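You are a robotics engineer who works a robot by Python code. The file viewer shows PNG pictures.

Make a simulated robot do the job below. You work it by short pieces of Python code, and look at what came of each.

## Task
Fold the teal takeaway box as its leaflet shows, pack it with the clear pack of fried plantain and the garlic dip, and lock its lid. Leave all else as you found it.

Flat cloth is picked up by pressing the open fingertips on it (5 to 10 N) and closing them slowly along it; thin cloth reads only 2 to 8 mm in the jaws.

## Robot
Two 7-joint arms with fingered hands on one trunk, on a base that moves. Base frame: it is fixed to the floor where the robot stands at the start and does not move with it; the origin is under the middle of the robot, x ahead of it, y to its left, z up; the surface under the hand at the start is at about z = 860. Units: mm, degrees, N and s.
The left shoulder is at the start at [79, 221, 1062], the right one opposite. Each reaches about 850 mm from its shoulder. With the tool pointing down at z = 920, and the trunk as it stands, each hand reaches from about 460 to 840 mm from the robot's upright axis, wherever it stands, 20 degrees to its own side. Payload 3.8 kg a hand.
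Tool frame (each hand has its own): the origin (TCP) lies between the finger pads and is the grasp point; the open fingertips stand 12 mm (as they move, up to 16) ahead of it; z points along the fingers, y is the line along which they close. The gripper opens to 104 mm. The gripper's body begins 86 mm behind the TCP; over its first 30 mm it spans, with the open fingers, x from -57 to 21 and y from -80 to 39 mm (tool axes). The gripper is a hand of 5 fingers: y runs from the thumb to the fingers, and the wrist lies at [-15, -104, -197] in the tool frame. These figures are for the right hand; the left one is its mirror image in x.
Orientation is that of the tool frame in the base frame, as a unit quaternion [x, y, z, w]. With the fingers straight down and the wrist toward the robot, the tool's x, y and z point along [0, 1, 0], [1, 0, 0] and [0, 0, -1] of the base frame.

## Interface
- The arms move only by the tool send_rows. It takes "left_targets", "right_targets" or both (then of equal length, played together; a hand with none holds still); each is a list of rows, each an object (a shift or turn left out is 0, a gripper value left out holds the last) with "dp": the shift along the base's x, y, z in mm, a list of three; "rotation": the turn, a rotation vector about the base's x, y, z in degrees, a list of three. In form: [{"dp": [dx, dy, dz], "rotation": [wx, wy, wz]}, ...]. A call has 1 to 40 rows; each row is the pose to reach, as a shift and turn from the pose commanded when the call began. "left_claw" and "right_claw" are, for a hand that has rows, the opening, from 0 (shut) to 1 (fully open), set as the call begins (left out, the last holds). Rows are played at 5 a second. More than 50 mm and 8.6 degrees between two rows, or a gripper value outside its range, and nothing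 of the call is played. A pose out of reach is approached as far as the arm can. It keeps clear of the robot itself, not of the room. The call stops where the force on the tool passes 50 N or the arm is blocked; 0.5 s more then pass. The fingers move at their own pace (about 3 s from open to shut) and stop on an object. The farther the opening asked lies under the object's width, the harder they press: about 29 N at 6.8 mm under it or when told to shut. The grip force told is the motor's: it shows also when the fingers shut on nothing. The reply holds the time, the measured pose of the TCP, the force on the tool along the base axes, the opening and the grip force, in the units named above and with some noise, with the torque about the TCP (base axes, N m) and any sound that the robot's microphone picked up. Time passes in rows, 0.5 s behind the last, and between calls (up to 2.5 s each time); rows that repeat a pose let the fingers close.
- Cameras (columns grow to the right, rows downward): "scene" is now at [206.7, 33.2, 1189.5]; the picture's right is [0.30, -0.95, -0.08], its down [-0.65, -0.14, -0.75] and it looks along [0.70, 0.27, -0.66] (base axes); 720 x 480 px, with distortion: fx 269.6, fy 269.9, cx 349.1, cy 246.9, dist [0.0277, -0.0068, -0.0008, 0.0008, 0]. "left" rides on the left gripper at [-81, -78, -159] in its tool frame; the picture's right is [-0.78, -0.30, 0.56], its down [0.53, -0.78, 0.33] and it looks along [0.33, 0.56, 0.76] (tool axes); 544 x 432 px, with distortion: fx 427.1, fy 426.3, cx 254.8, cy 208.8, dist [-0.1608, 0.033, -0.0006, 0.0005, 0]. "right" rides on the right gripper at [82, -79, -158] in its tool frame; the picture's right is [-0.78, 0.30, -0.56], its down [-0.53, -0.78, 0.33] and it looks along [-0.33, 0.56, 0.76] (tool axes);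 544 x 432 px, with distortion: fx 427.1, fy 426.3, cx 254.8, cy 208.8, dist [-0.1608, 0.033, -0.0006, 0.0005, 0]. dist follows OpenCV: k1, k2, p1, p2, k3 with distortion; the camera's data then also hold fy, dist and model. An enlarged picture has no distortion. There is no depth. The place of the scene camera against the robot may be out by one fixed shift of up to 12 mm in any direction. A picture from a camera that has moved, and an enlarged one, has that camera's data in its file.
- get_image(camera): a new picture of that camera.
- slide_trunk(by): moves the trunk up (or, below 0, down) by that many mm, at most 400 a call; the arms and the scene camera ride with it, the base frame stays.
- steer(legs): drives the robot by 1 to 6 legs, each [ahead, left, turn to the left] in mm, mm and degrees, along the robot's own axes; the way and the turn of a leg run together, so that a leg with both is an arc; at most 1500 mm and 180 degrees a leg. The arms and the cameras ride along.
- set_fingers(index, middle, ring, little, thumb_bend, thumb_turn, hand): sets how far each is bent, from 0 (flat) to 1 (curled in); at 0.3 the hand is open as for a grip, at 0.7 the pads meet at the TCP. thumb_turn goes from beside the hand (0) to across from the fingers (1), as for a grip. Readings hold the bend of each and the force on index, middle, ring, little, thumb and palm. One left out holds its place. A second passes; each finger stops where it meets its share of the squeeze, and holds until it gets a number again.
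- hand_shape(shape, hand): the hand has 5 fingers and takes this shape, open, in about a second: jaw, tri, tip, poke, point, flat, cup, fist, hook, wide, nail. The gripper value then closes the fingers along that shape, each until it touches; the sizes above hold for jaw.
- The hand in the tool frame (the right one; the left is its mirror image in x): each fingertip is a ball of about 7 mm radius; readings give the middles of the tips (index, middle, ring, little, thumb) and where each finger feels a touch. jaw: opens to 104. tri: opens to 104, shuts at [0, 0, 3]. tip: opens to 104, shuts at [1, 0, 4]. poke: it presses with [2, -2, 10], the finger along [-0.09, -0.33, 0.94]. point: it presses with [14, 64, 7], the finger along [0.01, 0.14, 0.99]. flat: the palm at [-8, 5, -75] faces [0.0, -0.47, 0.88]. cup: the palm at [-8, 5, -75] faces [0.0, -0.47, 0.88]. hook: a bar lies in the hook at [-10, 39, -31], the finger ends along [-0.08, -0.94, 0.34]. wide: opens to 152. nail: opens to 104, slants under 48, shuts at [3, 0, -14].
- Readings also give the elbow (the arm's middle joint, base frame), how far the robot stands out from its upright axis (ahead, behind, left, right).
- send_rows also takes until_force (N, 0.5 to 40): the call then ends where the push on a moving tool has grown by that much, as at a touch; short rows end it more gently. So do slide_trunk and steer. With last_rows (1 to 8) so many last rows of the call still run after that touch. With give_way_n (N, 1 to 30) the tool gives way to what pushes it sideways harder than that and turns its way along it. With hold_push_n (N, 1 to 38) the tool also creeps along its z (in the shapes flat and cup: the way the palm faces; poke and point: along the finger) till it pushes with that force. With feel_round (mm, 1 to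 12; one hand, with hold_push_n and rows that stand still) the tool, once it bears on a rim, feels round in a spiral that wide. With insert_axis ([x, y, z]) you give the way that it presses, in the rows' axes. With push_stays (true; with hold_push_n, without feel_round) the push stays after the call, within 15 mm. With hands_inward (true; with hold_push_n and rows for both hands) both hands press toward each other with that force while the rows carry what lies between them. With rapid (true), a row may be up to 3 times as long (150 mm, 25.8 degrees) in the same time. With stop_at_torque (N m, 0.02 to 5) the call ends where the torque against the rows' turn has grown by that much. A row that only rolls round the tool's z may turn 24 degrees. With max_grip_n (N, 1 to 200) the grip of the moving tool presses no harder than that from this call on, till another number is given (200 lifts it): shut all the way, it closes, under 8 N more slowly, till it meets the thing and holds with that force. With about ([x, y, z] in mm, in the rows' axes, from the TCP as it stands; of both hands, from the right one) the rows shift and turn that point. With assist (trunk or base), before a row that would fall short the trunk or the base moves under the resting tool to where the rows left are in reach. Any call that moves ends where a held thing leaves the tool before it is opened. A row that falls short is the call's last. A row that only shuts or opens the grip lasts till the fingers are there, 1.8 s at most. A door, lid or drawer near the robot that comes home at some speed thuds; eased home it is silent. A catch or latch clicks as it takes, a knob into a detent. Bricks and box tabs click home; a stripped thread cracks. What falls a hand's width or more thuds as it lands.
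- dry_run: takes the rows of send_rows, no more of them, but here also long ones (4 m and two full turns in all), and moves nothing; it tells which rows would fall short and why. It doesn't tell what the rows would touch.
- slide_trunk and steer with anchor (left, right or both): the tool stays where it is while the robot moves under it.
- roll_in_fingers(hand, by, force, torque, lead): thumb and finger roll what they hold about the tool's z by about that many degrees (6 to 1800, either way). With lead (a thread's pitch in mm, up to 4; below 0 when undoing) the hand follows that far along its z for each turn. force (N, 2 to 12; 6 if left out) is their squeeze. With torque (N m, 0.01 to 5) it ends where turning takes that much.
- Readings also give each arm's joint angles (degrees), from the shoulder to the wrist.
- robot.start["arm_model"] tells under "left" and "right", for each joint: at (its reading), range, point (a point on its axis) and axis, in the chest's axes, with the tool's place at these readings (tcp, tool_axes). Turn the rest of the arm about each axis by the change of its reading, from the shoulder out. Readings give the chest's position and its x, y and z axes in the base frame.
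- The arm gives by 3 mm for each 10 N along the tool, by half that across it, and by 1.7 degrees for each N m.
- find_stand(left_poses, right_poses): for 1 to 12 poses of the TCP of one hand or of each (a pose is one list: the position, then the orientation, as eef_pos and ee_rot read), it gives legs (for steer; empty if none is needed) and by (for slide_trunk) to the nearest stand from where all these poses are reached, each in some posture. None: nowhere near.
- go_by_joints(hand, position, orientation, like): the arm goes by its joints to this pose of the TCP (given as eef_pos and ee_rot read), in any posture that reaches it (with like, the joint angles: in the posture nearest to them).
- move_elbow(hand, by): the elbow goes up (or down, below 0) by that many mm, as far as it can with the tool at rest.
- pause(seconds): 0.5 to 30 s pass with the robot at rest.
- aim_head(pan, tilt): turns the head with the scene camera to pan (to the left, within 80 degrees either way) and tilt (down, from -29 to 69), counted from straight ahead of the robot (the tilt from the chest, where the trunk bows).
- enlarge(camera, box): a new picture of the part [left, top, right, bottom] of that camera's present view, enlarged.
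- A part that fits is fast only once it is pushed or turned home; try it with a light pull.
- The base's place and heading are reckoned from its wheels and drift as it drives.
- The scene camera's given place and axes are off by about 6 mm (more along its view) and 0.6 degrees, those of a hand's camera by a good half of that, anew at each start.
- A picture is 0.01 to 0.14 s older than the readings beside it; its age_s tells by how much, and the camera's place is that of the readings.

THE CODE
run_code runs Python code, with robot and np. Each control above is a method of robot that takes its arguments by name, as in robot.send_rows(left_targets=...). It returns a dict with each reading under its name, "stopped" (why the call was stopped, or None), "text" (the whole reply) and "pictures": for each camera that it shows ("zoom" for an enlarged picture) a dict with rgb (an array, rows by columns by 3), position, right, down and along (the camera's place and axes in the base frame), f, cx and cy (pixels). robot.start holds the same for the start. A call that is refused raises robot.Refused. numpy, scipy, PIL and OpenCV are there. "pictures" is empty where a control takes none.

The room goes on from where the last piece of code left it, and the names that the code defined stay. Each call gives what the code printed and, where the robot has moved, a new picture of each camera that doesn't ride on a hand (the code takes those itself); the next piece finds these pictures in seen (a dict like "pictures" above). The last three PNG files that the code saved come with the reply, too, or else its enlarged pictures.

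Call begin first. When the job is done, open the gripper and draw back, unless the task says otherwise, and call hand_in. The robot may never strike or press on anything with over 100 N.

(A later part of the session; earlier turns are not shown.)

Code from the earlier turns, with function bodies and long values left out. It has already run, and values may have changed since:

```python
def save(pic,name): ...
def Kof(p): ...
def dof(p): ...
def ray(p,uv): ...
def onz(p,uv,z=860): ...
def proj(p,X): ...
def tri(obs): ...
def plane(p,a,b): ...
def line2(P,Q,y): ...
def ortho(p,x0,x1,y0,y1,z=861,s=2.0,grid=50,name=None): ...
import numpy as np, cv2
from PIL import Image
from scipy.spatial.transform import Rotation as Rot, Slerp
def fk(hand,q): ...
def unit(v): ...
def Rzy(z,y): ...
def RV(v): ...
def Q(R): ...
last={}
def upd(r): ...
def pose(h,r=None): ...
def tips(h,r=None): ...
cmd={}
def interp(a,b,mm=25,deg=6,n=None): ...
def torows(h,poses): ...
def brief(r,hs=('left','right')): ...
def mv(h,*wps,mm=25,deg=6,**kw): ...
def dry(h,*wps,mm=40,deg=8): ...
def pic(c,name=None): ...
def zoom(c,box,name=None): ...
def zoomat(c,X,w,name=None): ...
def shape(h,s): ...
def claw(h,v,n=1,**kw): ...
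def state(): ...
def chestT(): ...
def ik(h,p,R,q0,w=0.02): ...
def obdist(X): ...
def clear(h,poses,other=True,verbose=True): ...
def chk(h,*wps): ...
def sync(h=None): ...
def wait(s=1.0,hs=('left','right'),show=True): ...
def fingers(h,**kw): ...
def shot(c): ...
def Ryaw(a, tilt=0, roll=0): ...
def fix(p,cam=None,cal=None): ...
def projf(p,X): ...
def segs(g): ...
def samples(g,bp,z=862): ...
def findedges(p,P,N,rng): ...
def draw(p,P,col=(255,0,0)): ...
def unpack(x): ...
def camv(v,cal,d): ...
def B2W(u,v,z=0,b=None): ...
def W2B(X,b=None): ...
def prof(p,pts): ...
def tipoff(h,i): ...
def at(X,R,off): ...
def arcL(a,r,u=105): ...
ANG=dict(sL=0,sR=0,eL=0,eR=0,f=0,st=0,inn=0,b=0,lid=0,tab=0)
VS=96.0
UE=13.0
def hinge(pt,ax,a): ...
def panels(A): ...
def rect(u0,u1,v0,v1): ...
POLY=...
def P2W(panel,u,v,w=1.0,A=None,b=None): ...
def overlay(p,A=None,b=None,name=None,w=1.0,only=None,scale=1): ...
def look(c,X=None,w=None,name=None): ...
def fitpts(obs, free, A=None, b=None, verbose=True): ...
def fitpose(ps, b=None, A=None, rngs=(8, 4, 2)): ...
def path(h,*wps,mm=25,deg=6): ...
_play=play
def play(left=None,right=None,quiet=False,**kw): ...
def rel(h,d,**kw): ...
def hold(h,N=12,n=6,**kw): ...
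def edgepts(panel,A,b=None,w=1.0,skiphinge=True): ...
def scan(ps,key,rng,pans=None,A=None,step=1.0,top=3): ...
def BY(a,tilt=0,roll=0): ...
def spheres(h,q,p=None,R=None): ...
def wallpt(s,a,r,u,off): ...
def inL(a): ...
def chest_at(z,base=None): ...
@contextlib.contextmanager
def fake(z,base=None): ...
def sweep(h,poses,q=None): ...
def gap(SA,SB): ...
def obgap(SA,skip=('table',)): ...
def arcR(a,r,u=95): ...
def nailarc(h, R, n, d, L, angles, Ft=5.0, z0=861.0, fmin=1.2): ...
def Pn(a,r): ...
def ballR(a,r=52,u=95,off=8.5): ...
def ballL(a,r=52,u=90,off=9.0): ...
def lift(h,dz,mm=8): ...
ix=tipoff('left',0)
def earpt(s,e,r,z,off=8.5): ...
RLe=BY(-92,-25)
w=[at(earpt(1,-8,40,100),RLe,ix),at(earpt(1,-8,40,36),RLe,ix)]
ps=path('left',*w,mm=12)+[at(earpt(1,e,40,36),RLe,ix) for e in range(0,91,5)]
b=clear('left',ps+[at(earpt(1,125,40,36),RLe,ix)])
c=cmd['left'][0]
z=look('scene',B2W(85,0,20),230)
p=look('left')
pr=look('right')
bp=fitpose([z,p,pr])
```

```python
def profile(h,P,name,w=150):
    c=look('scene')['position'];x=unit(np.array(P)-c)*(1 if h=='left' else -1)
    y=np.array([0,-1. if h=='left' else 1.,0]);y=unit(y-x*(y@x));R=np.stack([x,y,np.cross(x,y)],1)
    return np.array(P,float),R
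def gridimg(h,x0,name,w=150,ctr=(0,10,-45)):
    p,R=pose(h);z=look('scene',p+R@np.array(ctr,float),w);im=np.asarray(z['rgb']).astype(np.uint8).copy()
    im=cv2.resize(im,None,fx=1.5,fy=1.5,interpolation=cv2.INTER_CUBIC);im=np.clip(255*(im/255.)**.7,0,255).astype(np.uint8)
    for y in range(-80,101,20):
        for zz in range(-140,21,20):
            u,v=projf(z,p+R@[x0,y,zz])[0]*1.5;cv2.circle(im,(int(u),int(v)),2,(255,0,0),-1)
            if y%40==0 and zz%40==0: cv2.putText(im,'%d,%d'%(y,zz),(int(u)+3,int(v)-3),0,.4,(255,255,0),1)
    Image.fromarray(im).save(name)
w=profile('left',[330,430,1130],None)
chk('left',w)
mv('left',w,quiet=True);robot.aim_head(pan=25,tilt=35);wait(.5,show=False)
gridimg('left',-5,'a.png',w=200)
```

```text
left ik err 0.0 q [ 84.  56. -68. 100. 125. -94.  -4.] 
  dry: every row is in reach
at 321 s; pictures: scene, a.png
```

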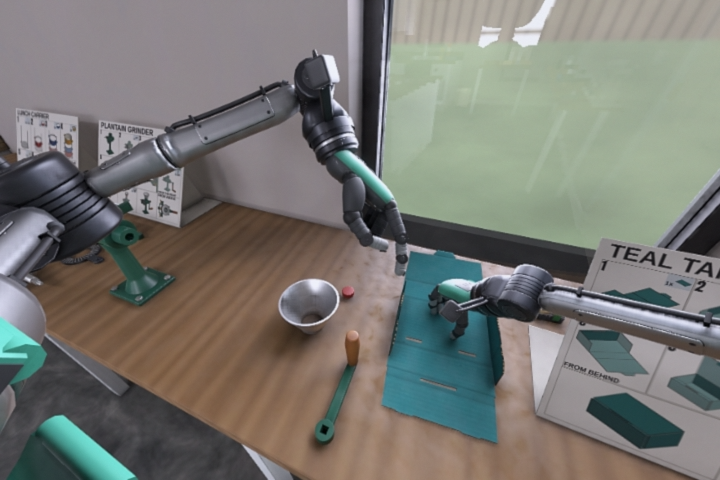

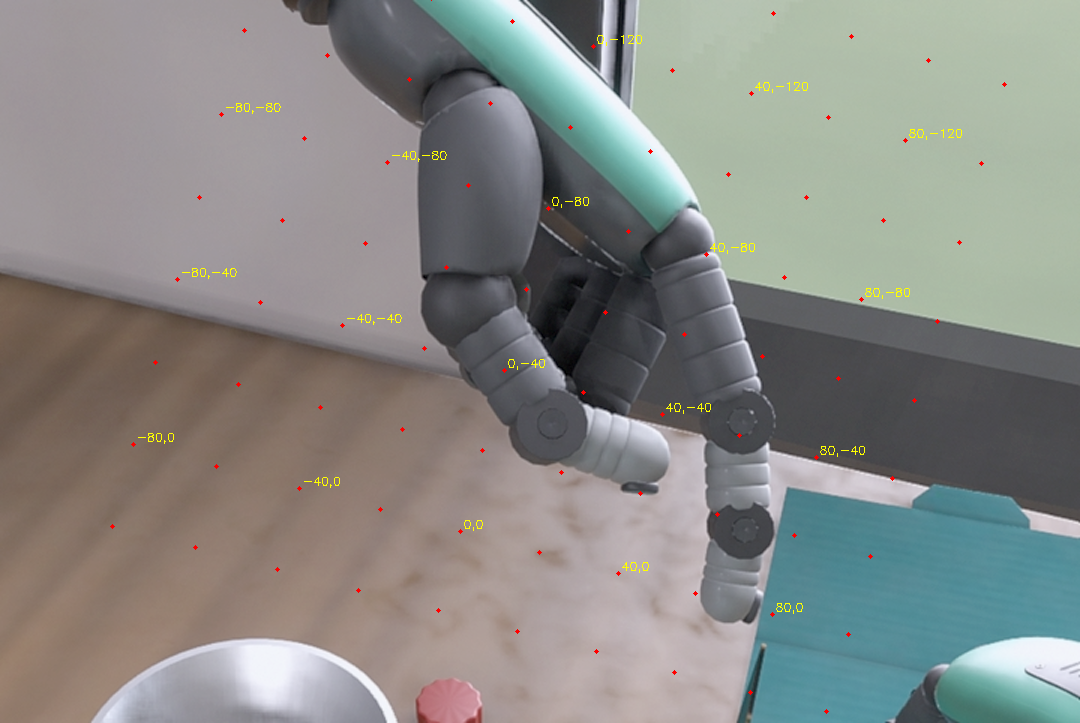

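```python
upd(robot.aim_head(pan=0,tilt=50))
lib9=r'''
CURL=[('mP',10,20,-39,10),('mD',10,-2,-42,9),('mM',10,29,-82,11),('mm',10,25,-60,10),('rP',26,18,-42,10),('rD',26,-4,-46,9),('rM',27,27,-84,11),('lP',40,12,-50,10),('lM',44,20,-90,11)]
POINT=[('i0',-14,63,1,7),('i1',-14,62,-8,7.5),('iD',-13.5,61,-17,8.2),('i2',-13,58,-30,8),('iP',-12,55,-43,9),('i3',-11,46,-56,9.5),('i4',-10,36,-69,9.5),('iM',-9,27,-82,11),
 ('t0',-18,31,-27,8),('tn',-18,33,-20,4),('tI',-16,9,-30,10),('t1',-13,-4,-41,11),('tM',-10,-17,-52,13),('t2',-8,-22,-75,17),('tB',-5,-28,-95,18)]+CURL
def fine(h,model,p,R):
    m=1 if h=='left' else -1
    return [(n,np.array(p)+R@np.array([m*x,y,z]),r) for n,x,y,z,r in model]
def pdist(X,k,T):
    q=np.linalg.inv(T[k])@np.r_[W2B(X),1];poly=np.array(POLY[k][0],np.float32)
    d=-cv2.pointPolygonTest(poly.reshape(-1,1,2),(float(q[0]),float(q[1])),True)
    return np.hypot(max(d,0),max(abs(q[2]-1)-1,0))
def finechk(h,model,seq,ignore=(),n=6):
    best={}
    for i,(p,R,A) in enumerate(seq):
        T=panels({**ANG,**A})
        for nm,X,r in fine(h,model,p,R):
            D={k:pdist(X,k,T) for k in POLY};D.update(obdist(X))
            for k,d in D.items():
                if (nm,k) in ignore: continue
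                if k not in best or d-r<best[k][0]: best[k]=(d-r,nm,i)
    print('  fine:',' '.join('%s:%.0f(%s@%d)'%(k,*v) for k,v in sorted(best.items(),key=lambda t:t[1][0])[:n]))
    return best
'''
open('lib9.py','w').write(lib9);exec(lib9)
ixL=np.array([-14,63,1.]);ixR=np.array([14,63,1.])
es=list(range(-5,126,10))
for hd,tl,rl in [(0,5,0),(10,5,0),(10,10,8),(10,10,-8),(20,10,8),(20,10,-8)]:
    seq=[(*at(earpt(1,e,43,18),BY(hd,tl,rl),ixR),{'eL':max(e,0)}) for e in es]
    print('right',hd,tl,rl,BY(hd,tl,rl)[:,2]);finechk('right',POINT,seq,ignore=[('i0','eL'),('i1','eL')])
```

```text
right 0 5 0 [ 0.09  0.01 -1.  ]
  fine: eL:1(iD@13) base:9(i0@9) f:9(i0@2) table:11(i0@0) crank:21(t0@0) st:24(i0@2)
right 10 5 0 [ 0.08  0.03 -1.  ]
  fine: eL:1(iD@13) base:9(i0@9) f:9(i0@2) table:11(i0@0) st:24(i0@2) crank:27(t0@0)
right 10 10 8 [ 0.12  0.19 -0.98]
  fine: eL:-2(i2@1) base:9(i0@9) f:9(i0@2) table:11(i0@0) st:24(i0@2) inn:27(tI@1)
right 10 10 -8 [ 0.21 -0.08 -0.98]
  fine: eL:1(iD@13) base:9(i0@9) f:9(i0@2) table:11(i0@0) crank:23(t0@0) sL:24(iP@13)
right 20 10 8 [ 0.09  0.2  -0.98]
  fine: eL:-4(i2@1) base:9(i0@9) f:9(i0@2) table:11(i0@0) st:24(i0@2) inn:27(tI@0)
right 20 10 -8 [ 0.22 -0.04 -0.98]
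  fine: eL:2(iD@13) base:9(i0@9) f:9(i0@2) table:11(i0@0) st:24(i0@2) sL:26(iP@13)
at 322 s; pictures: scene
```

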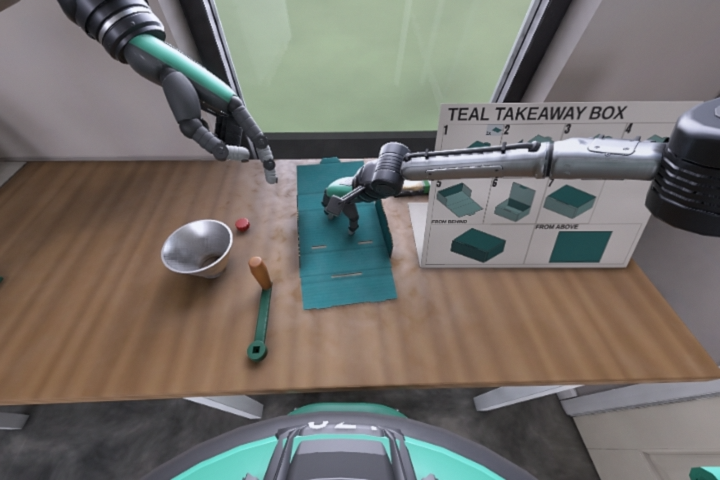

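```python
lift('right',110,mm=15)
mv('right',(B2W(-70,-60,150),BY(15)),quiet=True)
shape('right','point');shape('left','jaw');claw('left',0.55,n=2,quiet=True)
Rp=BY(5,10,-8)
SR,e,q=sweep('right',[at(earpt(1,e,43,18),Rp,ixR) for e in (-5,30,60,90,125)]);print(e,q,obgap(SR))
for u,v,hd in [(100,10,-90),(100,10,-105),(115,10,-90),(130,20,-95),(150,20,-95)]:
    SL,e,q=sweep('left',[(B2W(u,v,14),BY(hd))]);print(u,v,hd,round(e,1),round(q[3]),obgap(SL),gap(SL,SR))
```

```text
0.01581400451186689 [  86.18   15.61 -116.56  111.94   23.51  -79.7   101.42] (18, 'crank', 'thumb')
100 10 -90 0.0 67 (89, 'crank', 'cam') (40, 'cam', 'palm')
100 10 -105 0.0 55 (98, 'crank', 'cam') (65, 'cam', 'knuck')
115 10 -90 0.0 61 (99, 'crank', 'cam') (50, 'cam', 'palm')
130 20 -95 0.0 51 (110, 'crank', 'cam') (71, 'cam', 'knuck')
150 20 -95 0.0 40 (119, 'bowl', 'cam') (84, 'cam', 'knuck')
at 331 s; pictures: scene
```

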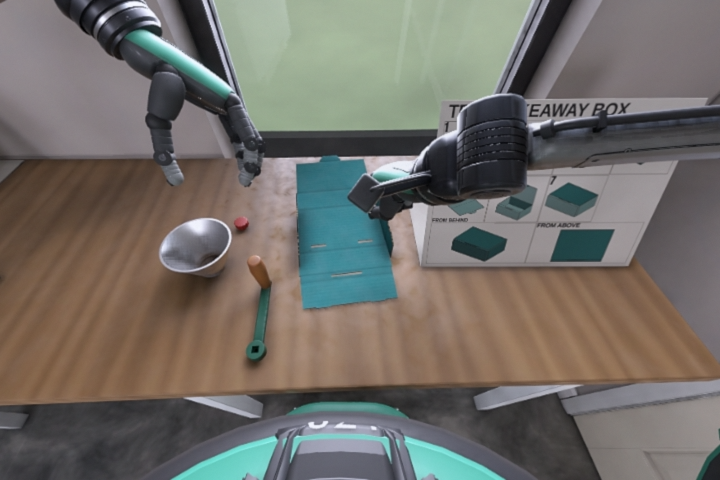

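```python
w=[(B2W(95,30,130),BY(-95)),(B2W(95,0,90),BY(-95)),(B2W(95,0,18),BY(-95))]
chk('left',*w)
mv('left',*w,mm=18,quiet=True);hold('left',18,n=8)
z=look('scene',B2W(85,0,20),230);p=look('left');pr=look('right');bp=fitpose([z,p,pr]);Rp=BY(5,10,-8);ixR=tipoff('right',0);print(ixR)
w=[at(earpt(1,-10,43,110),Rp,ixR),at(earpt(1,-10,43,17),Rp,ixR)]
chk('right',*w)
finechk('right',POINT,[(p_,R_,{}) for p_,R_ in path('right',*w,mm=10)])
mv('right',*w,mm=15,until_force=3)
z=look('scene',B2W(0,80,30),110,'a.png');pr=look('right',name='b.png');p=look('left',name='c.png')
```

```text
left ik err 0.0 q [ 69.  23. -76.  64.  99. -61. -58.] table:28(thumb@10)
  dry: every row is in reach
t=337.9 stop=None
 L p=[515.1, 296.0, 872.9] F=[-0.5, 3.3, 18.5] T=[0.27, 0.07, 0.0] open=57.6 ff=[4.4, 2.5, 0.0, 0.0, 11.5, 0.0] err=[-0.1 -1.9  9.9] rot 0.4
  left_mean force: [-0.4, 1.56, 14.15]
  left_still pressing with: 18
  left_touch: [[-9.9, 36.6, 12.3], [7.3, 35.0, 12.0], None, None, [-3.9, -42.2, 12.2]]
  right_mean force: [-0.12, -0.02, -0.1]
pose [420.12 283.18   7.86] n 204 med 0.24
[13.7 62.7 -0.3]
right ik err 0.0 q [  86.    3. -119.  112.   28.  -88.  110.] table:40(thumb@7) crank:14(thumb@6) other:37(knuck@3)
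  dry: every row is in reach
  fine: table:9(i0@26) eL:11(i0@26) f:14(i0@26) crank:14(iM@26) base:28(i0@26) inn:30(tI@26)
t=349.2 stop=None
 R p=[321.0, 362.1, 866.9] F=[0.3, 0.0, 0.5] T=[-0.01, 0.01, -0.01] open=0.0 ff=[0.0, 0.0, 0.0, 0.0, 0.0, 0.1] err=[ 1.2 -1.  -0.8] rot 0.3
  left_still pressing with: 18
  left_touch: [[-9.9, 36.4, 11.1], [7.4, 32.7, 11.6], None, None, [-3.8, -36.6, 11.0]]
at 349 s; pictures: scene, a.png, b.png, c.png
```

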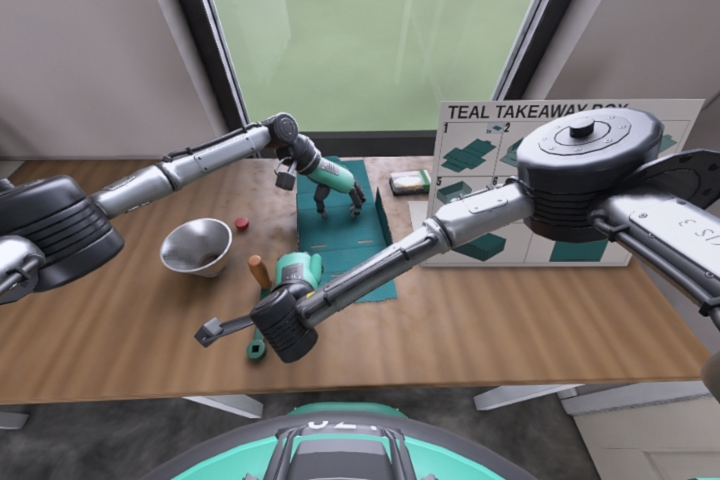

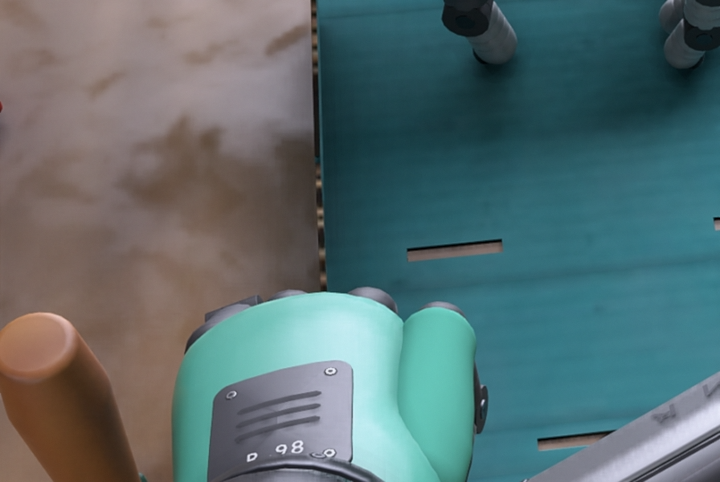

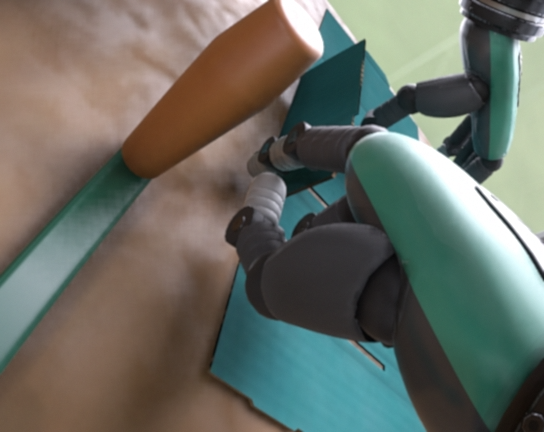

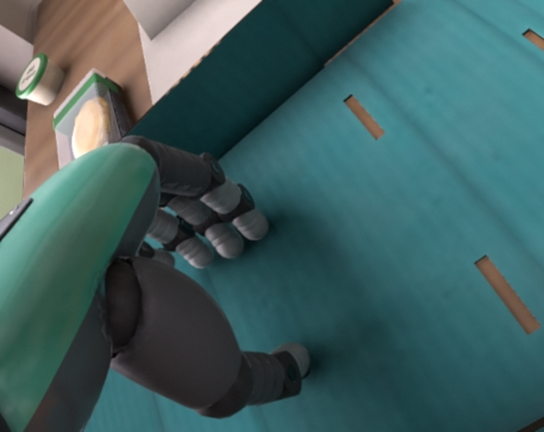

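```python
for e0,e1 in [(-10,20),(20,45),(45,75),(75,100)]:
    r=play(right=[at(earpt(1,e,43,17),Rp,ixR) for e in np.linspace(e0,e1,7)[1:]],until_force=5)
    if r['stopped']: break
z=look('scene',B2W(20,60,30),110,'a.png');pr=look('right',name='b.png');p=look('left',name='c.png')
```

```text
t=350.7 stop=None
 R p=[320.7, 340.8, 866.9] F=[0.0, 1.3, -0.2] T=[-0.02, -0.02, 0.06] open=96.2 ff=[0.5, 0.0, 0.1, 0.1, 0.0, 0.0] err=[ 0.3  0.4 -0.8] rot 0.4
  left_still pressing with: 18
  left_touch: [[-9.6, 37.4, 10.9], [7.0, 33.4, 12.0], None, None, [-4.2, -36.2, 10.9]]
  right_touch: [[8.2, 62.6, 0.3], None, None, None, None]
t=352.3 stop=None
 R p=[329.9, 323.7, 866.8] F=[-1.3, 0.5, 1.7] T=[0.02, -0.04, 0.05] open=96.2 ff=[0.9, 0.1, 0.1, 0.0, 0.0, 0.0] err=[ 0.2 -0.1 -0.9] rot 0.5
  left_still pressing with: 18
  left_touch: [[-8.7, 36.1, 10.7], [7.8, 32.7, 12.0], None, None, [-3.3, -36.4, 11.0]]
  right_touch: [[9.6, 69.1, 5.6], None, None, None, None]
t=354.0 stop=None
 R p=[347.7, 310.6, 867.8] F=[-0.2, -0.2, -0.2] T=[-0.01, 0.0, 0.01] open=96.2 ff=[0.3, 0.0, 0.0, 0.0, 0.0, 0.1] err=[-0.9 -0.8  0.1] rot 0.3
  left_still pressing with: 18
  left_touch: [[-8.9, 36.4, 11.6], [6.5, 32.5, 11.7], None, None, [-4.2, -35.7, 11.0]]
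t=355.8 stop=None
 R p=[368.5, 309.0, 868.0] F=[-0.5, -0.2, 0.2] T=[0.0, -0.02, 0.0] open=96.2 ff=[0.2, 0.0, 0.1, 0.0, 0.0, 0.1] err=[ 1.  -0.4  0.3] rot 0.4
  left_still pressing with: 18
  left_touch: [[-9.0, 36.5, 10.8], [7.2, 32.1, 11.9], None, None, [-3.5, -35.6, 11.9]]
  right_touch: [[14.5, 70.0, 0.6], None, None, None, None]
at 356 s; pictures: scene, a.png, b.png, c.png
```

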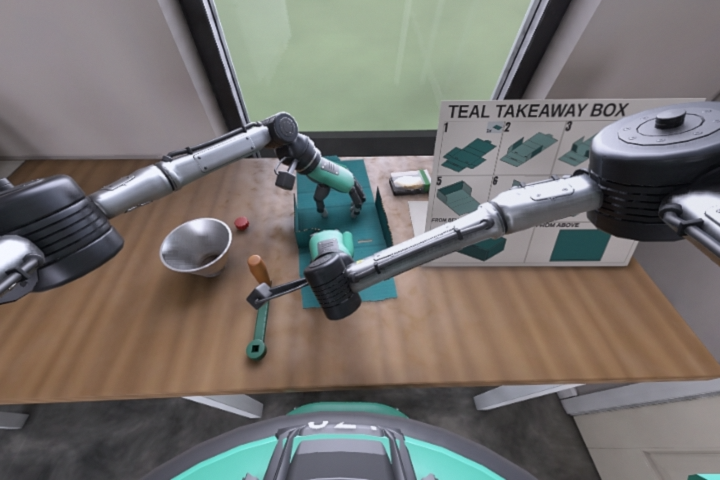

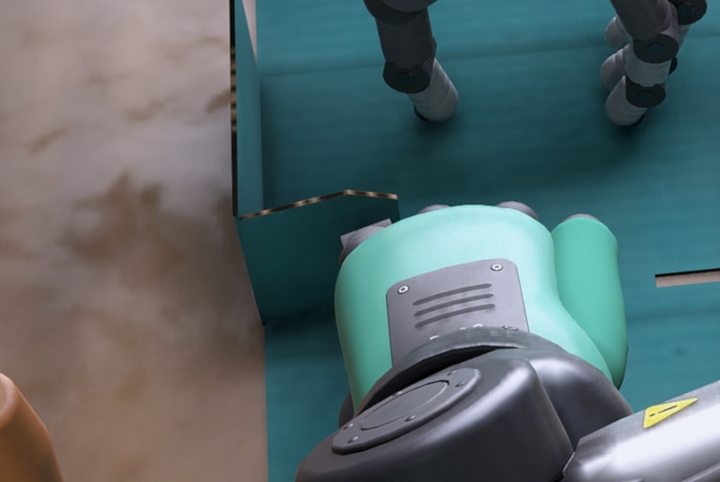

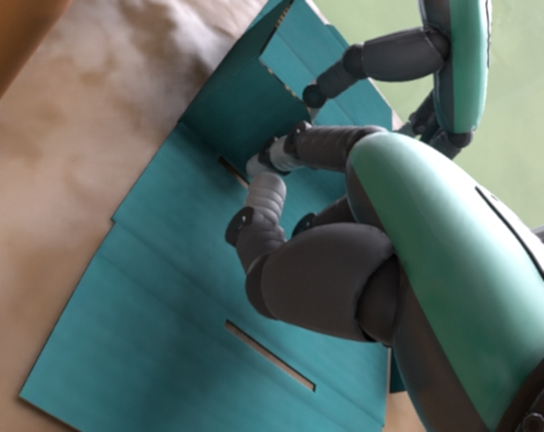

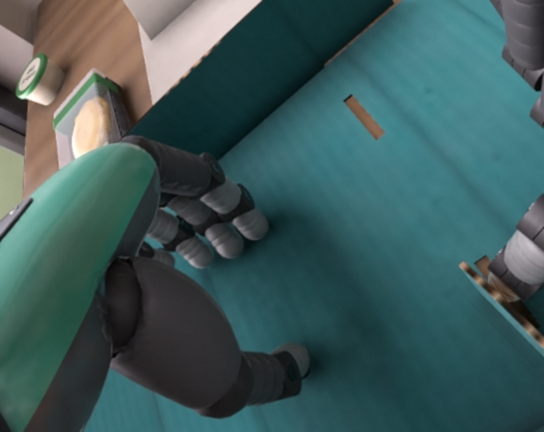

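```python
r=play(right=[at(earpt(1,e,42,17),Rp,ixR) for e in (104,108,112,116,120,123,123,123)],until_force=5)
z=look('scene',B2W(20,60,30),110);pr=look('right');p=look('left')
ANG['sL']=scan([z,pr],'sL',(80,105),['sL']);ANG['eL']=scan([z,p,pr],'eL',(100,140),['eL']);overlay(z,name='a.png')
r=play(right=[at(earpt(1,e,43,17),Rp,ixR) for e in range(116,55,-8)]+[at(earpt(1,55,48,17)+BY(0)[:,1]*-12,Rp,ixR)])
z=look('scene',B2W(20,60,30),110);pr=look('right');p=look('left')
ANG['sL']=scan([z,pr],'sL',(80,105),['sL']);ANG['eL']=scan([z,p,pr],'eL',(50,110),['eL']);overlay(z,name='b.png');overlay(pr,name='c.png')
```

```text
t=358.1 stop=None
 R p=[383.8, 316.7, 868.8] F=[0.0, 0.1, -0.8] T=[0.04, 0.0, 0.0] open=96.2 ff=[0.5, 0.0, 0.1, 0.0, 0.1, 0.0] err=[0.3 1.  1.1] rot 0.3
  left_mean force: [0.12, -1.12, 18.36]
  left_still pressing with: 18
  left_touch: [[-9.2, 36.8, 10.5], [7.4, 33.3, 11.8], None, None, [-4.1, -35.7, 11.1]]
  right_mean force: [-0.55, -0.14, -0.08]
  right_touch: [[18.7, 69.6, -0.2], None, None, None, None]
sL [(91.0, 184), (80.0, 36), (98.0, 30)]
eL [(121.0, 110), (124.0, 96), (113.0, 1)]
t=360.4 stop=None
 R p=[322.2, 310.7, 868.4] F=[-0.8, 0.2, 0.0] T=[0.02, -0.01, 0.01] open=96.2 ff=[0.1, 0.0, 0.1, 0.1, 0.0, 0.1] err=[ 1.1 -1.8  0.7] rot 0.3
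  left_still pressing with: 18
  left_touch: [[-9.4, 36.3, 11.2], [7.0, 33.1, 12.3], None, None, [-4.2, -36.4, 11.3]]
sL [(91.0, 134), (89.0, 108), (98.0, 36)]
eL [(81.0, 89), (95.0, 63), (84.0, 54)]
at 360 s; pictures: scene, a.png, b.png, c.png
```

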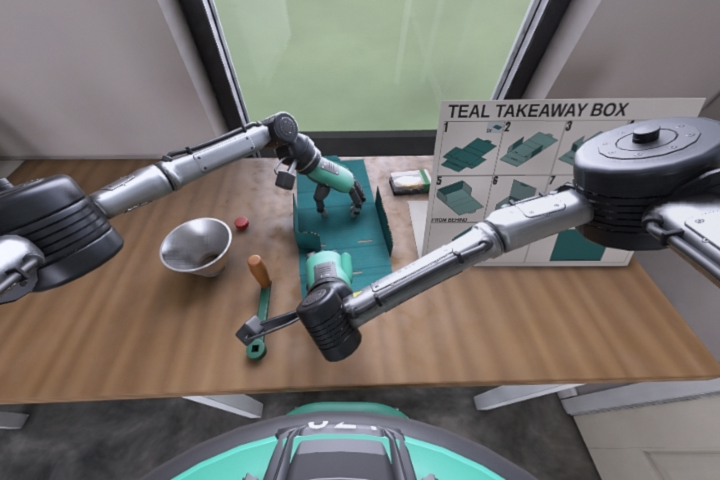

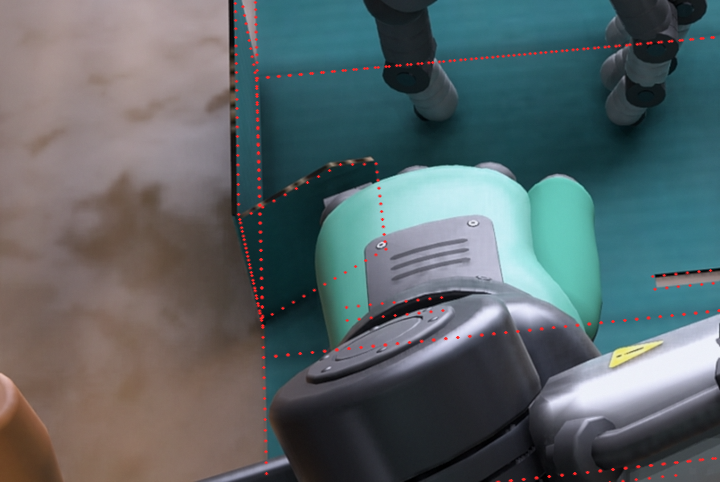

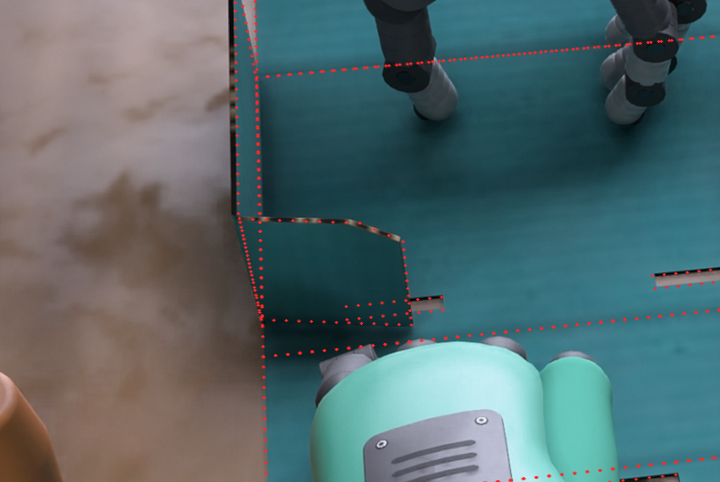

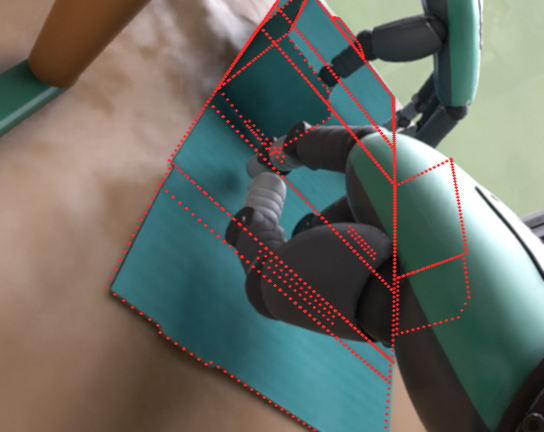

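```python
r=play(right=[at(earpt(1,e,42,17),Rp,ixR) for e in list(range(65,122,7))+[125,127,127,127]+list(range(120,59,-8))]+[at(earpt(1,55,48,17)+BY(0)[:,1]*-12,Rp,ixR)],quiet=True)
z=look('scene',B2W(20,60,30),110);pr=look('right');p=look('left')
ANG['eL']=scan([z],'eL',(70,110),['eL']);overlay(z,name='b.png')
for hd,tl,rl in [(-5,10,8),(-15,10,8),(0,15,8),(-5,10,14)]:
    seq=[(*at(earpt(-1,e,43,17),BY(hd,tl,rl),ixR),{'eR':max(e,0)}) for e in range(-10,131,10)]
    print('right',hd,tl,rl);finechk('right',POINT,seq,ignore=[('i0','eR'),('i1','eR')]);clear('right',[s[:2] for s in seq[::3]])
```

```text
eL [(86.0, 36), (89.0, 28), (110.0, -13)]
right -5 10 8
  fine: eR:1(iD@1) base:7(i0@10) f:7(i0@3) table:9(i0@0) sR:21(mm@14) board:21(rP@0)
right ik err 0.0 q [  85.   43. -119.  124.   11.  -65.  111.] board:24(knuck2@0) table:41(thumb@0)
right -15 10 8
  fine: eR:1(iD@1) base:7(i0@10) f:7(i0@3) table:9(i0@0) st:23(i0@2) sR:25(iP@14)
right ik err 0.0 q [  82.   36. -116.  123.   14.  -77.  118.] board:31(knuck@0) table:41(thumb@0)
right 0 15 8
  fine: eR:2(iD@1) base:7(i0@10) f:7(i0@3) table:9(i0@0) board:17(rP@0) sR:20(i3@14)
right ik err 0.0 q [  84.   45. -122.  124.    0.  -61.  113.] board:19(knuck2@4) table:35(thumb@0)
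right -5 10 14
  fine: eR:1(iD@14) base:7(i0@10) f:7(i0@3) table:9(i0@0) board:15(lM@14) sR:16(i3@14)
right ik err 0.0 q [  83.   47. -119.  124.    6.  -58.  114.] board:16(knuck2@4) table:40(thumb@0)
at 365 s; pictures: scene, b.png
```

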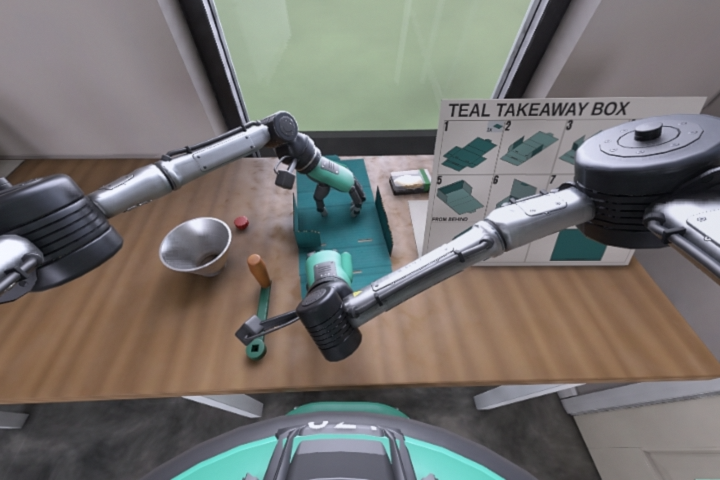

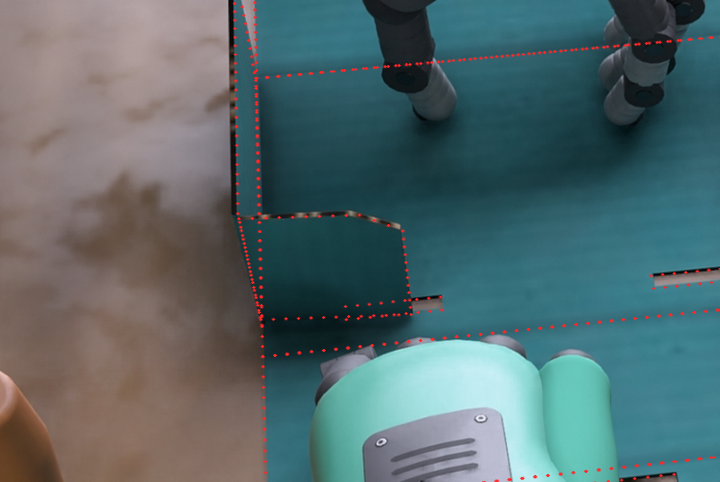

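```python
Rq=BY(-15,10,8)
w=[at(B2W(-55,40,30),Rp,ixR),at(B2W(-58,-112,30),Rq,ixR),at(earpt(-1,-10,43,17),Rq,ixR)]
chk('right',*w);finechk('right',POINT,[(p_,R_,{}) for p_,R_ in path('right',*w,mm=8)])
mv('right',*w[:2],mm=15,quiet=True);mv('right',w[2],mm=6,until_force=3)
for e0,e1 in [(-10,20),(20,45),(45,75),(75,100)]:
    r=play(right=[at(earpt(-1,e,43,17),Rq,ixR) for e in np.linspace(e0,e1,7)[1:]],until_force=5,quiet=True);print(r['right_finger forces'])
    if r['stopped']: break
else:
    r=play(right=[at(earpt(-1,e,42,17),Rq,ixR) for e in (104,108,112,116,120,123,125,125,125)],until_force=5)
z=look('scene',B2W(20,-60,30),110);pr=look('right');p=look('left')
ANG['sR']=scan([z,p],'sR',(80,100),['sR']);ANG['eR']=scan([z,p],'eR',(100,140),['eR']);overlay(z,name='a.png');overlay(p,name='b.png')
```

```text
right ik err 0.0 q [  86.   50. -125.  134.    6.  -75.  120.] board:31(knuck@5) table:41(thumb@5)
  dry: every row is in reach
  fine: eR:8(i0@26) table:9(i0@26) f:9(i0@0) st:17(i0@2) inn:25(i0@19) base:27(i0@26)
t=369.6 stop=None
 R p=[345.2, 162.5, 865.9] F=[0.0, 1.3, -0.2] T=[0.0, 0.01, 0.01] open=0.0 ff=[0.1, 0.1, 0.0, 0.0, 0.0, 0.0] err=[-0.  -0.3  2. ] rot 0.4
  left_still pressing with: 18
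  left_touch: [[-9.5, 36.8, 11.0], [7.1, 32.6, 12.6], None, None, [-3.7, -35.9, 10.3]]
[0.6, 0.0, 0.1, 0.0, 0.0, 0.1]
[0.6, 0.0, 0.0, 0.0, 0.0, 0.0]
[0.6, 0.0, 0.0, 0.0, 0.0, 0.0]
[0.5, 0.0, 0.1, 0.0, 0.0, 0.1]
t=378.7 stop=None
 R p=[395.4, 223.3, 865.3] F=[-0.3, 0.1, 0.2] T=[-0.02, 0.02, 0.02] open=96.0 ff=[0.4, 0.1, 0.0, 0.0, 0.1, 0.0] err=[ 0.3 -2.   1.4] rot 0.6
  left_mean force: [0.04, -1.37, 18.14]
  left_still pressing with: 18
  left_touch: [[-8.5, 36.4, 10.1], [7.2, 32.5, 11.3], None, None, [-3.6, -36.8, 11.8]]
  right_mean force: [-0.66, 0.33, 0.22]
  right_touch: [[9.7, 68.5, 6.2], None, None, None, None]
sR [(86.0, 189), (100.0, 0), (97.0, -5)]
eR [(123.0, 77), (126.0, 69), (100.0, 13)]
at 379 s; pictures: scene, a.png, b.png
```

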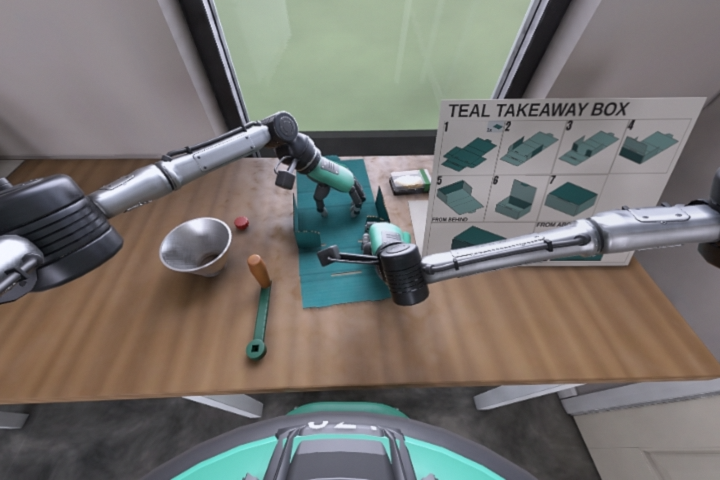

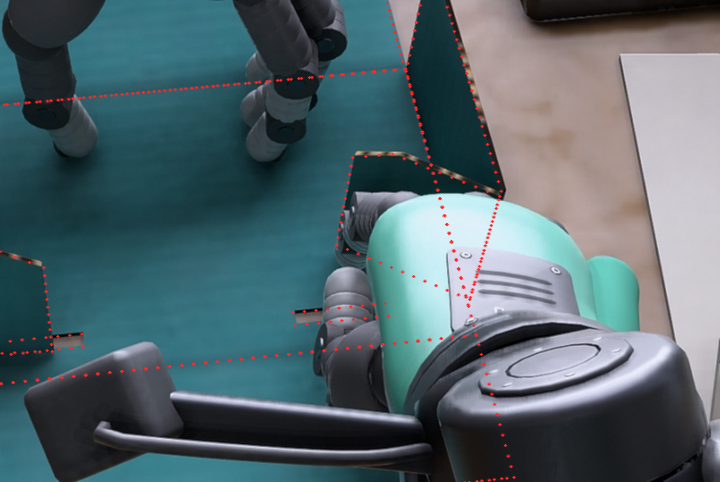

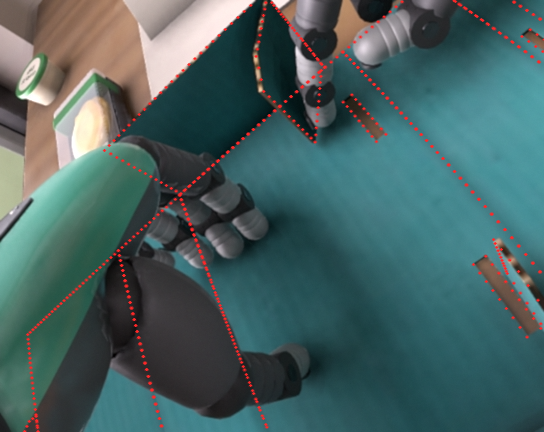

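```python
r=play(right=[at(earpt(-1,e,43,17),Rq,ixR) for e in [126,126]+list(range(120,59,-8))]+[at(earpt(-1,55,48,17)+BY(0)[:,1]*-12,Rq,ixR)],quiet=True)
mv('right',at(B2W(-50,-55,60),Rq,ixR),at(B2W(-70,-40,120),BY(10),ixR),quiet=True)
z=look('scene',B2W(40,0,30),170);pr=look('right');p=look('left');bp=fitpose([z,p,pr])
ANG['sR']=scan([z,p,pr],'sR',(80,100),['sR']);ANG['eR']=scan([z,p],'eR',(65,100),['eR']);ANG['sL']=scan([z,pr],'sL',(80,100),['sL']);overlay(z,name='a.png');overlay(p,name='b.png');overlay(pr,name='c.png');print(ANG)
```

```text
pose [420.31 282.38   8.1 ] n 145 med 0.49
sR [(85.0, 330), (100.0, -29), (96.0, -34)]
eR [(87.0, 108), (66.0, -14), (72.0, -15)]
sL [(90.0, 120), (88.0, 119), (97.0, 52)]
{'sL': 90.0, 'sR': 85.0, 'eL': 86.0, 'eR': 87.0, 'f': 0, 'st': 0, 'inn': 0, 'b': 0, 'lid': 0, 'tab': 0}
at 383 s; pictures: scene, a.png, b.png, c.png
```

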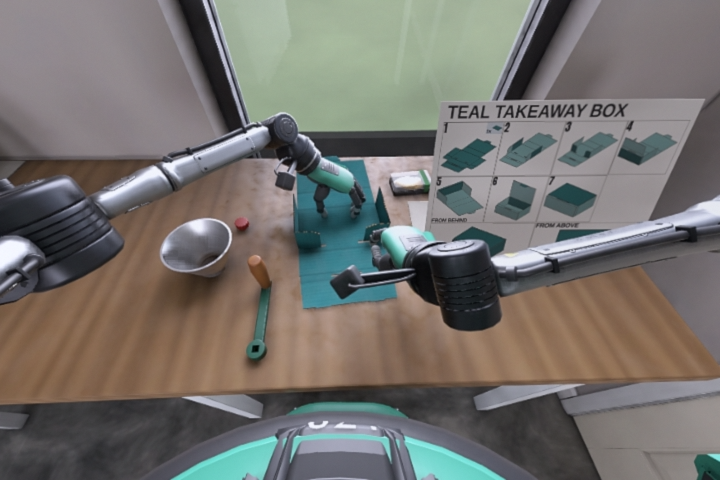

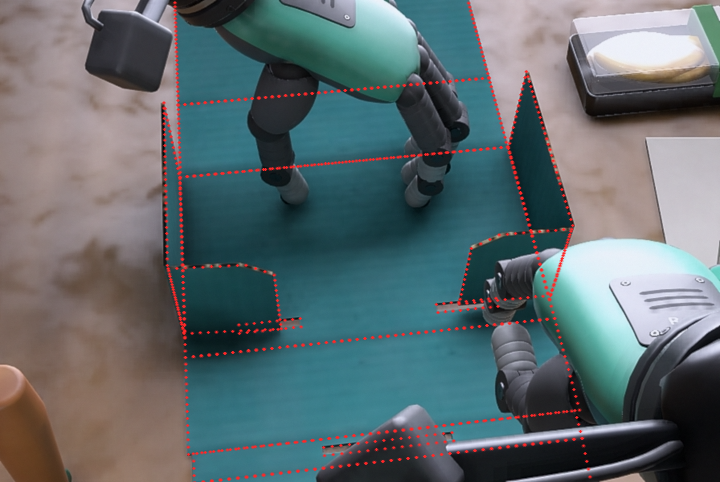

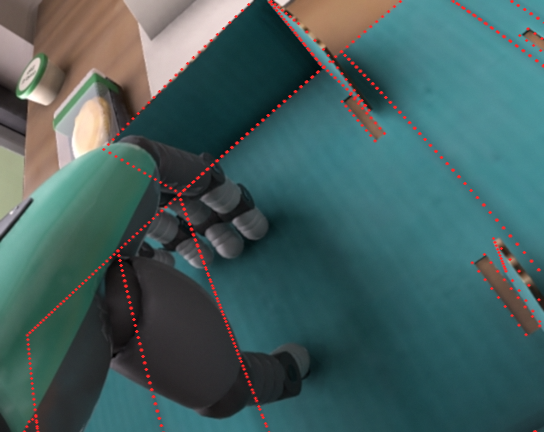

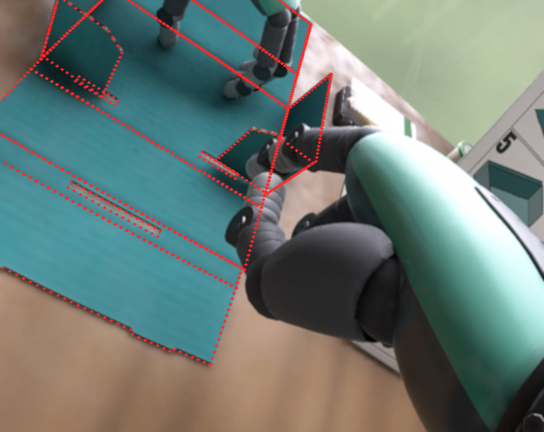

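```python
shape('right','nail');wait(1,show=False);claw('right',0.47,n=3,quiet=True)
for i in range(2): fingers('right',index=0.95)
print(last['right_fingertips'],last['right_bend'])
thR=tipoff('right',4)
for hd in (0,10,20):
    Rn=BY(hd,0)
    print(hd);chk('right',at(B2W(-142,-10,60),Rn,thR),at(B2W(-142,-10,9),Rn,thR),at(B2W(-70,-10,110),Rn,thR))
state()
```

```text
Traceback (most recent call last):
  File "code74", line 2, in <module>
    shape('right','nail');wait(1,show=False);claw('right',0.47,n=3,quiet=True)
                                             ~~~~^^^^^^^^^^^^^^^^^^^^^^^^^^^^^
Refused: row 1 steps farther than a row can; nothing moved
at 385 s; pictures: scene
```

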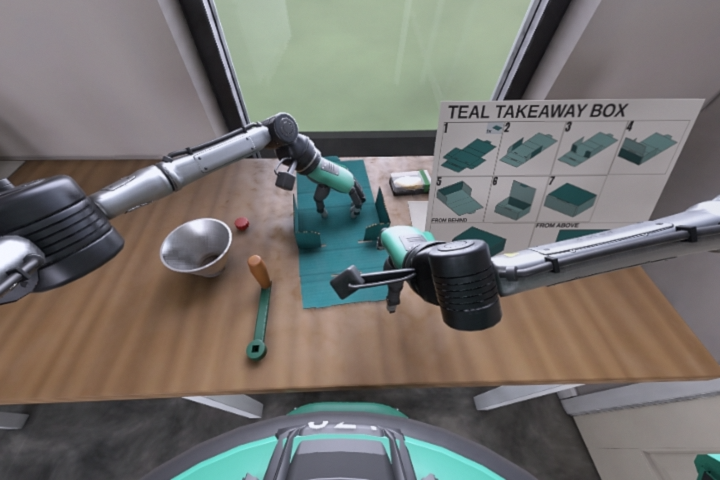

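```python
print(cmd['right']);r=wait(.5);print(pose('right'));print(robot.dry_run(right_targets=[{}])['text']);print(last['right_fingertips']);state()
print(at(B2W(-70,-40,120),BY(10),ixR))
```

```text
(array([310.32, 209.35, 943.03]), array([[-0.11,  0.99,  0.09],
       [ 0.99,  0.1 ,  0.07],
       [ 0.06,  0.1 , -0.99]]))
t=387.5 stop=None
 L p=[516.0, 295.6, 873.5] F=[0.0, -2.0, 19.0] T=[0.32, 0.04, 0.0] open=53.7 ff=[1.2, 3.4, 0.0, 0.0, 13.7, 0.0] err=[ 0.8 -2.3 10.5] rot 0.6
 R p=[310.0, 208.0, 941.9] F=[0.4, 0.1, 0.8] T=[0.0, -0.03, 0.04] open=93.7 ff=[0.0, 0.1, 0.0, 0.0, 0.0, 0.0] err=[-0.3 -1.3 -1.1] rot 0.0
  left_mean force: [0.21, -0.91, 18.07]
  left_still pressing with: 18
  left_touch: [[-9.0, 37.3, 11.4], [7.0, 33.2, 12.0], None, None, [-4.2, -37.5, 11.4]]
  right_mean force: [0.2, -0.36, -0.2]
(array([310. , 208. , 941.9]), array([[-0.11,  0.99,  0.09],
       [ 0.99,  0.1 ,  0.07],
       [ 0.06,  0.1 , -0.99]]))
every row is in reach
right fingertips at the last pose, as now bent (base frame): [[364.0, 215.0, 944.0], [303.0, 197.0, 989.0], [301.0, 180.0, 996.0], [301.0, 169.0, 1002.0], [252.0, 205.0, 936.0]]
[[0.1, 53.6, 4.1], [-9.4, -3.1, -47.3], [-24.5, -6.5, -55.7], [-35.3, -7.8, -61.5], [0.9, -59.6, 1.3]]
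chest [-44.3, 274.8, 1236.0] pitch 3.3 base [-28.6, 275.3, -0.5] travel [-307.0, 150.0]
left jaw q [67.2, 22.4, -73.9, 62.6, 97.0, -60.8, -58.5] elbow [252.3, 582.3, 1119.3]
right nail q [92.3, 48.3, -114.7, 143.7, 24.7, -78.7, 103.5] elbow [210.4, -148.0, 1216.5]
(array([301.3 , 200.43, 979.7 ]), array([[-0.31,  0.95,  0.  ],
       [ 0.95,  0.31,  0.  ],
       [ 0.  ,  0.  , -1.  ]]))
at 388 s; pictures: scene
```

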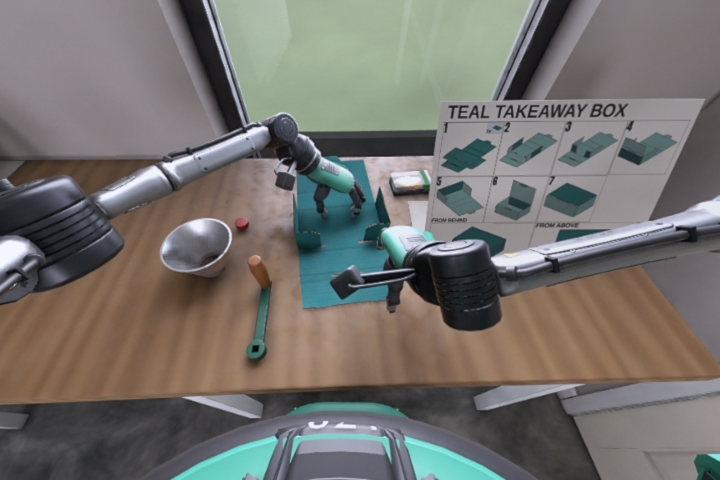

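```python
lib10=r'''
def play(left=None,right=None,quiet=False,**kw):
    hs=[h for h,v in(('left',left),('right',right)) if v]
    for h in hs: sync(h)
    r=_play(left=left,right=right,quiet=quiet,**kw)
    for h in hs:
        e=np.linalg.norm(pose(h)[0]-cmd[h][0]);a=np.degrees(Rot.from_matrix(pose(h)[1]@cmd[h][1].T).magnitude())
        if (e>6 or a>2.5) and 'hold_push_n' not in kw:
            print('!! %s off target by %.0f mm %.1f deg'%(h,e,a),[l for l in r['text'].split('\n') if 'short' in l]);r['short']=True;sync(h)
    return r
def claw(h,v,n=1,**kw):
    sync(h);return play(**{h:[cmd[h]]*n,h+'_claw':v},**kw)
'''
open('lib10.py','w').write(lib10);exec(lib10)
thR=np.array([0.3,-32,-14.])
Rposes=[at(B2W(-142,-10,9),BY(0),thR),at(B2W(-70,-10,110),BY(0),thR),at(B2W(-75,-10,15),BY(0,15),ixR),at(B2W(-10,-30,40),BY(0,45),[0,-59,2]),(B2W(8,-30,30),BY(0))]
Lposes=[(B2W(95,0,14),BY(-95)),(B2W(108,35,14),BY(-100))]
for base in [(-29,275,0),(-80,275,-20),(-100,280,-20),(-90,310,-20),(-80,300,-30),(-110,260,-10)]:
    with fake(1240,base):
        q=np.array([86,30,-112,115,30,-70,95.]);o=[];SR=[]
        for p_ in Rposes:
            S,e,q=sweep('right',[p_],q);SR+=S;o.append('%.0f/j4 %.0f j6 %.0f j7 %.0f j2 %.0f'%(e,q[3],q[5],q[6],q[1]))
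        SL,e,ql=sweep('left',Lposes)
    print(base,o,'| L',round(e),np.round(ql),gap(SL[:1],SR[:3]),gap(SL[1:],SR[3:]),obgap(SR),obgap(SL))
```

```text
(-29, 275, 0) ['0/j4 126 j6 -77 j7 104 j2 32', '0/j4 122 j6 -76 j7 91 j2 33', '0/j4 134 j6 -89 j7 113 j2 33', '0/j4 117 j6 -85 j7 118 j2 30', '0/j4 110 j6 -65 j7 89 j2 31'] | L 0 [ 67.  23. -72.  57. 101. -67. -70.] (49, 'cam', 'knuck') (39, 'knuck', 'knuck') (71, 'board', 'knuck2') (92, 'crank', 'cam')
(-80, 275, -20) ['0/j4 105 j6 -63 j7 87 j2 11', '0/j4 96 j6 -64 j7 72 j2 8', '0/j4 117 j6 -69 j7 97 j2 20', '0/j4 94 j6 -61 j7 111 j2 10', '0/j4 79 j6 -58 j7 62 j2 4'] | L 0 [ 61.  49. -67.  67. 106. -62. -68.] (49, 'cam', 'knuck') (39, 'knuck', 'knuck') (71, 'board', 'knuck2') (92, 'crank', 'cam')
(-100, 280, -20) ['0/j4 101 j6 -60 j7 84 j2 11', '0/j4 91 j6 -62 j7 69 j2 7', '0/j4 113 j6 -66 j7 95 j2 20', '0/j4 89 j6 -57 j7 111 j2 10', '0/j4 74 j6 -57 j7 57 j2 3'] | L 0 [ 63.  44. -66.  59. 106. -65. -71.] (49, 'cam', 'knuck') (39, 'knuck', 'knuck') (71, 'board', 'knuck2') (92, 'crank', 'cam')
(-90, 310, -20) ['0/j4 106 j6 -59 j7 84 j2 17', '0/j4 97 j6 -60 j7 70 j2 13', '0/j4 118 j6 -64 j7 94 j2 27', '0/j4 94 j6 -56 j7 110 j2 16', '0/j4 80 j6 -56 j7 58 j2 9'] | L 0 [ 63.  43. -67.  62. 104. -63. -66.] (49, 'cam', 'knuck') (39, 'knuck', 'knuck') (71, 'board', 'knuck2') (92, 'crank', 'cam')
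(-80, 300, -30) ['0/j4 100 j6 -57 j7 79 j2 6', '0/j4 90 j6 -59 j7 64 j2 1', '0/j4 113 j6 -61 j7 88 j2 17', '0/j4 88 j6 -50 j7 107 j2 6', '0/j4 71 j6 -56 j7 49 j2 -4'] | L 0 [ 56.  64. -67.  78. 110. -55. -63.] (49, 'cam', 'knuck') (39, 'knuck', 'knuck') (71, 'board', 'knuck2') (92, 'crank', 'cam')
(-110, 260, -10) ['0/j4 104 j6 -64 j7 90 j2 17', '0/j4 96 j6 -65 j7 75 j2 15', '0/j4 116 j6 -72 j7 101 j2 24', '0/j4 93 j6 -65 j7 114 j2 16', '0/j4 80 j6 -58 j7 66 j2 11'] | L 0 [ 71.  22. -67.  32. 105. -72. -83.] (49, 'cam', 'knuck') (39, 'knuck', 'knuck') (71, 'board', 'knuck2') (92, 'crank', 'cam')
at 388 s; pictures: none, as the robot has not moved
```

```python
mv('right',(B2W(-75,-10,100),BY(0)))
claw('right',0.47,n=3,quiet=True)
for i in range(2): fingers('right',index=0.95)
print(last['right_fingertips'],last['right_bend'])
thR=tipoff('right',4);Rn=BY(0,0)
chk('right',at(B2W(-142,0,60),Rn,thR),at(B2W(-142,0,9),Rn,thR),at(B2W(-70,0,110),Rn,thR))
mv('right',at(B2W(-141,0,60),Rn,thR),at(B2W(-141,0,16),Rn,thR),mm=15)
z=look('scene',B2W(40,0,30),230);pr=look('right');p=look('left');bp=fitpose([z,p,pr]);overlay(pr,name='a.png')
```

```text
t=390.7 stop=None
 R p=[346.7, 260.0, 957.4] F=[0.3, 0.6, 0.6] T=[-0.03, 0.03, -0.01] open=93.7 ff=[0.0, 0.1, 0.0, 0.0, 0.0, 0.0] err=[-0.8 -1.9 -2.6] rot 0.2
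  left_still pressing with: 18
  left_touch: [[-10.1, 37.7, 10.9], [8.0, 32.9, 12.5], None, None, [-3.9, -36.1, 11.4]]
[[5.6, -11.2, -49.5], [-9.4, -3.1, -47.3], [-25.0, -6.7, -54.8], [-35.3, -7.8, -61.5], [1.4, -31.4, -14.3]] [0.95, 0.93, 0.95, 0.96, 0.38, 1.0]
right ik err 0.0 q [  96.   31. -106.  122.   45.  -75.   93.] table:19(thumb@3) other:41(knuck@7)
  dry: every row is in reach
t=396.9 stop=None
 R p=[312.2, 264.7, 858.8] F=[-0.5, 0.8, 0.6] T=[0.03, 0.04, 0.02] open=25.8 ff=[0.1, 0.0, 0.1, 0.1, 0.1, 0.0] err=[ 0.2 -0.9 -2.9] rot 0.3
  left_still pressing with: 18
  left_touch: [[-8.5, 37.5, 10.1], [6.9, 33.3, 11.6], None, None, [-4.7, -37.3, 11.6]]
pose [419.94 282.6    8.  ] n 124 med 0.23
at 397 s; pictures: scene, a.png
```

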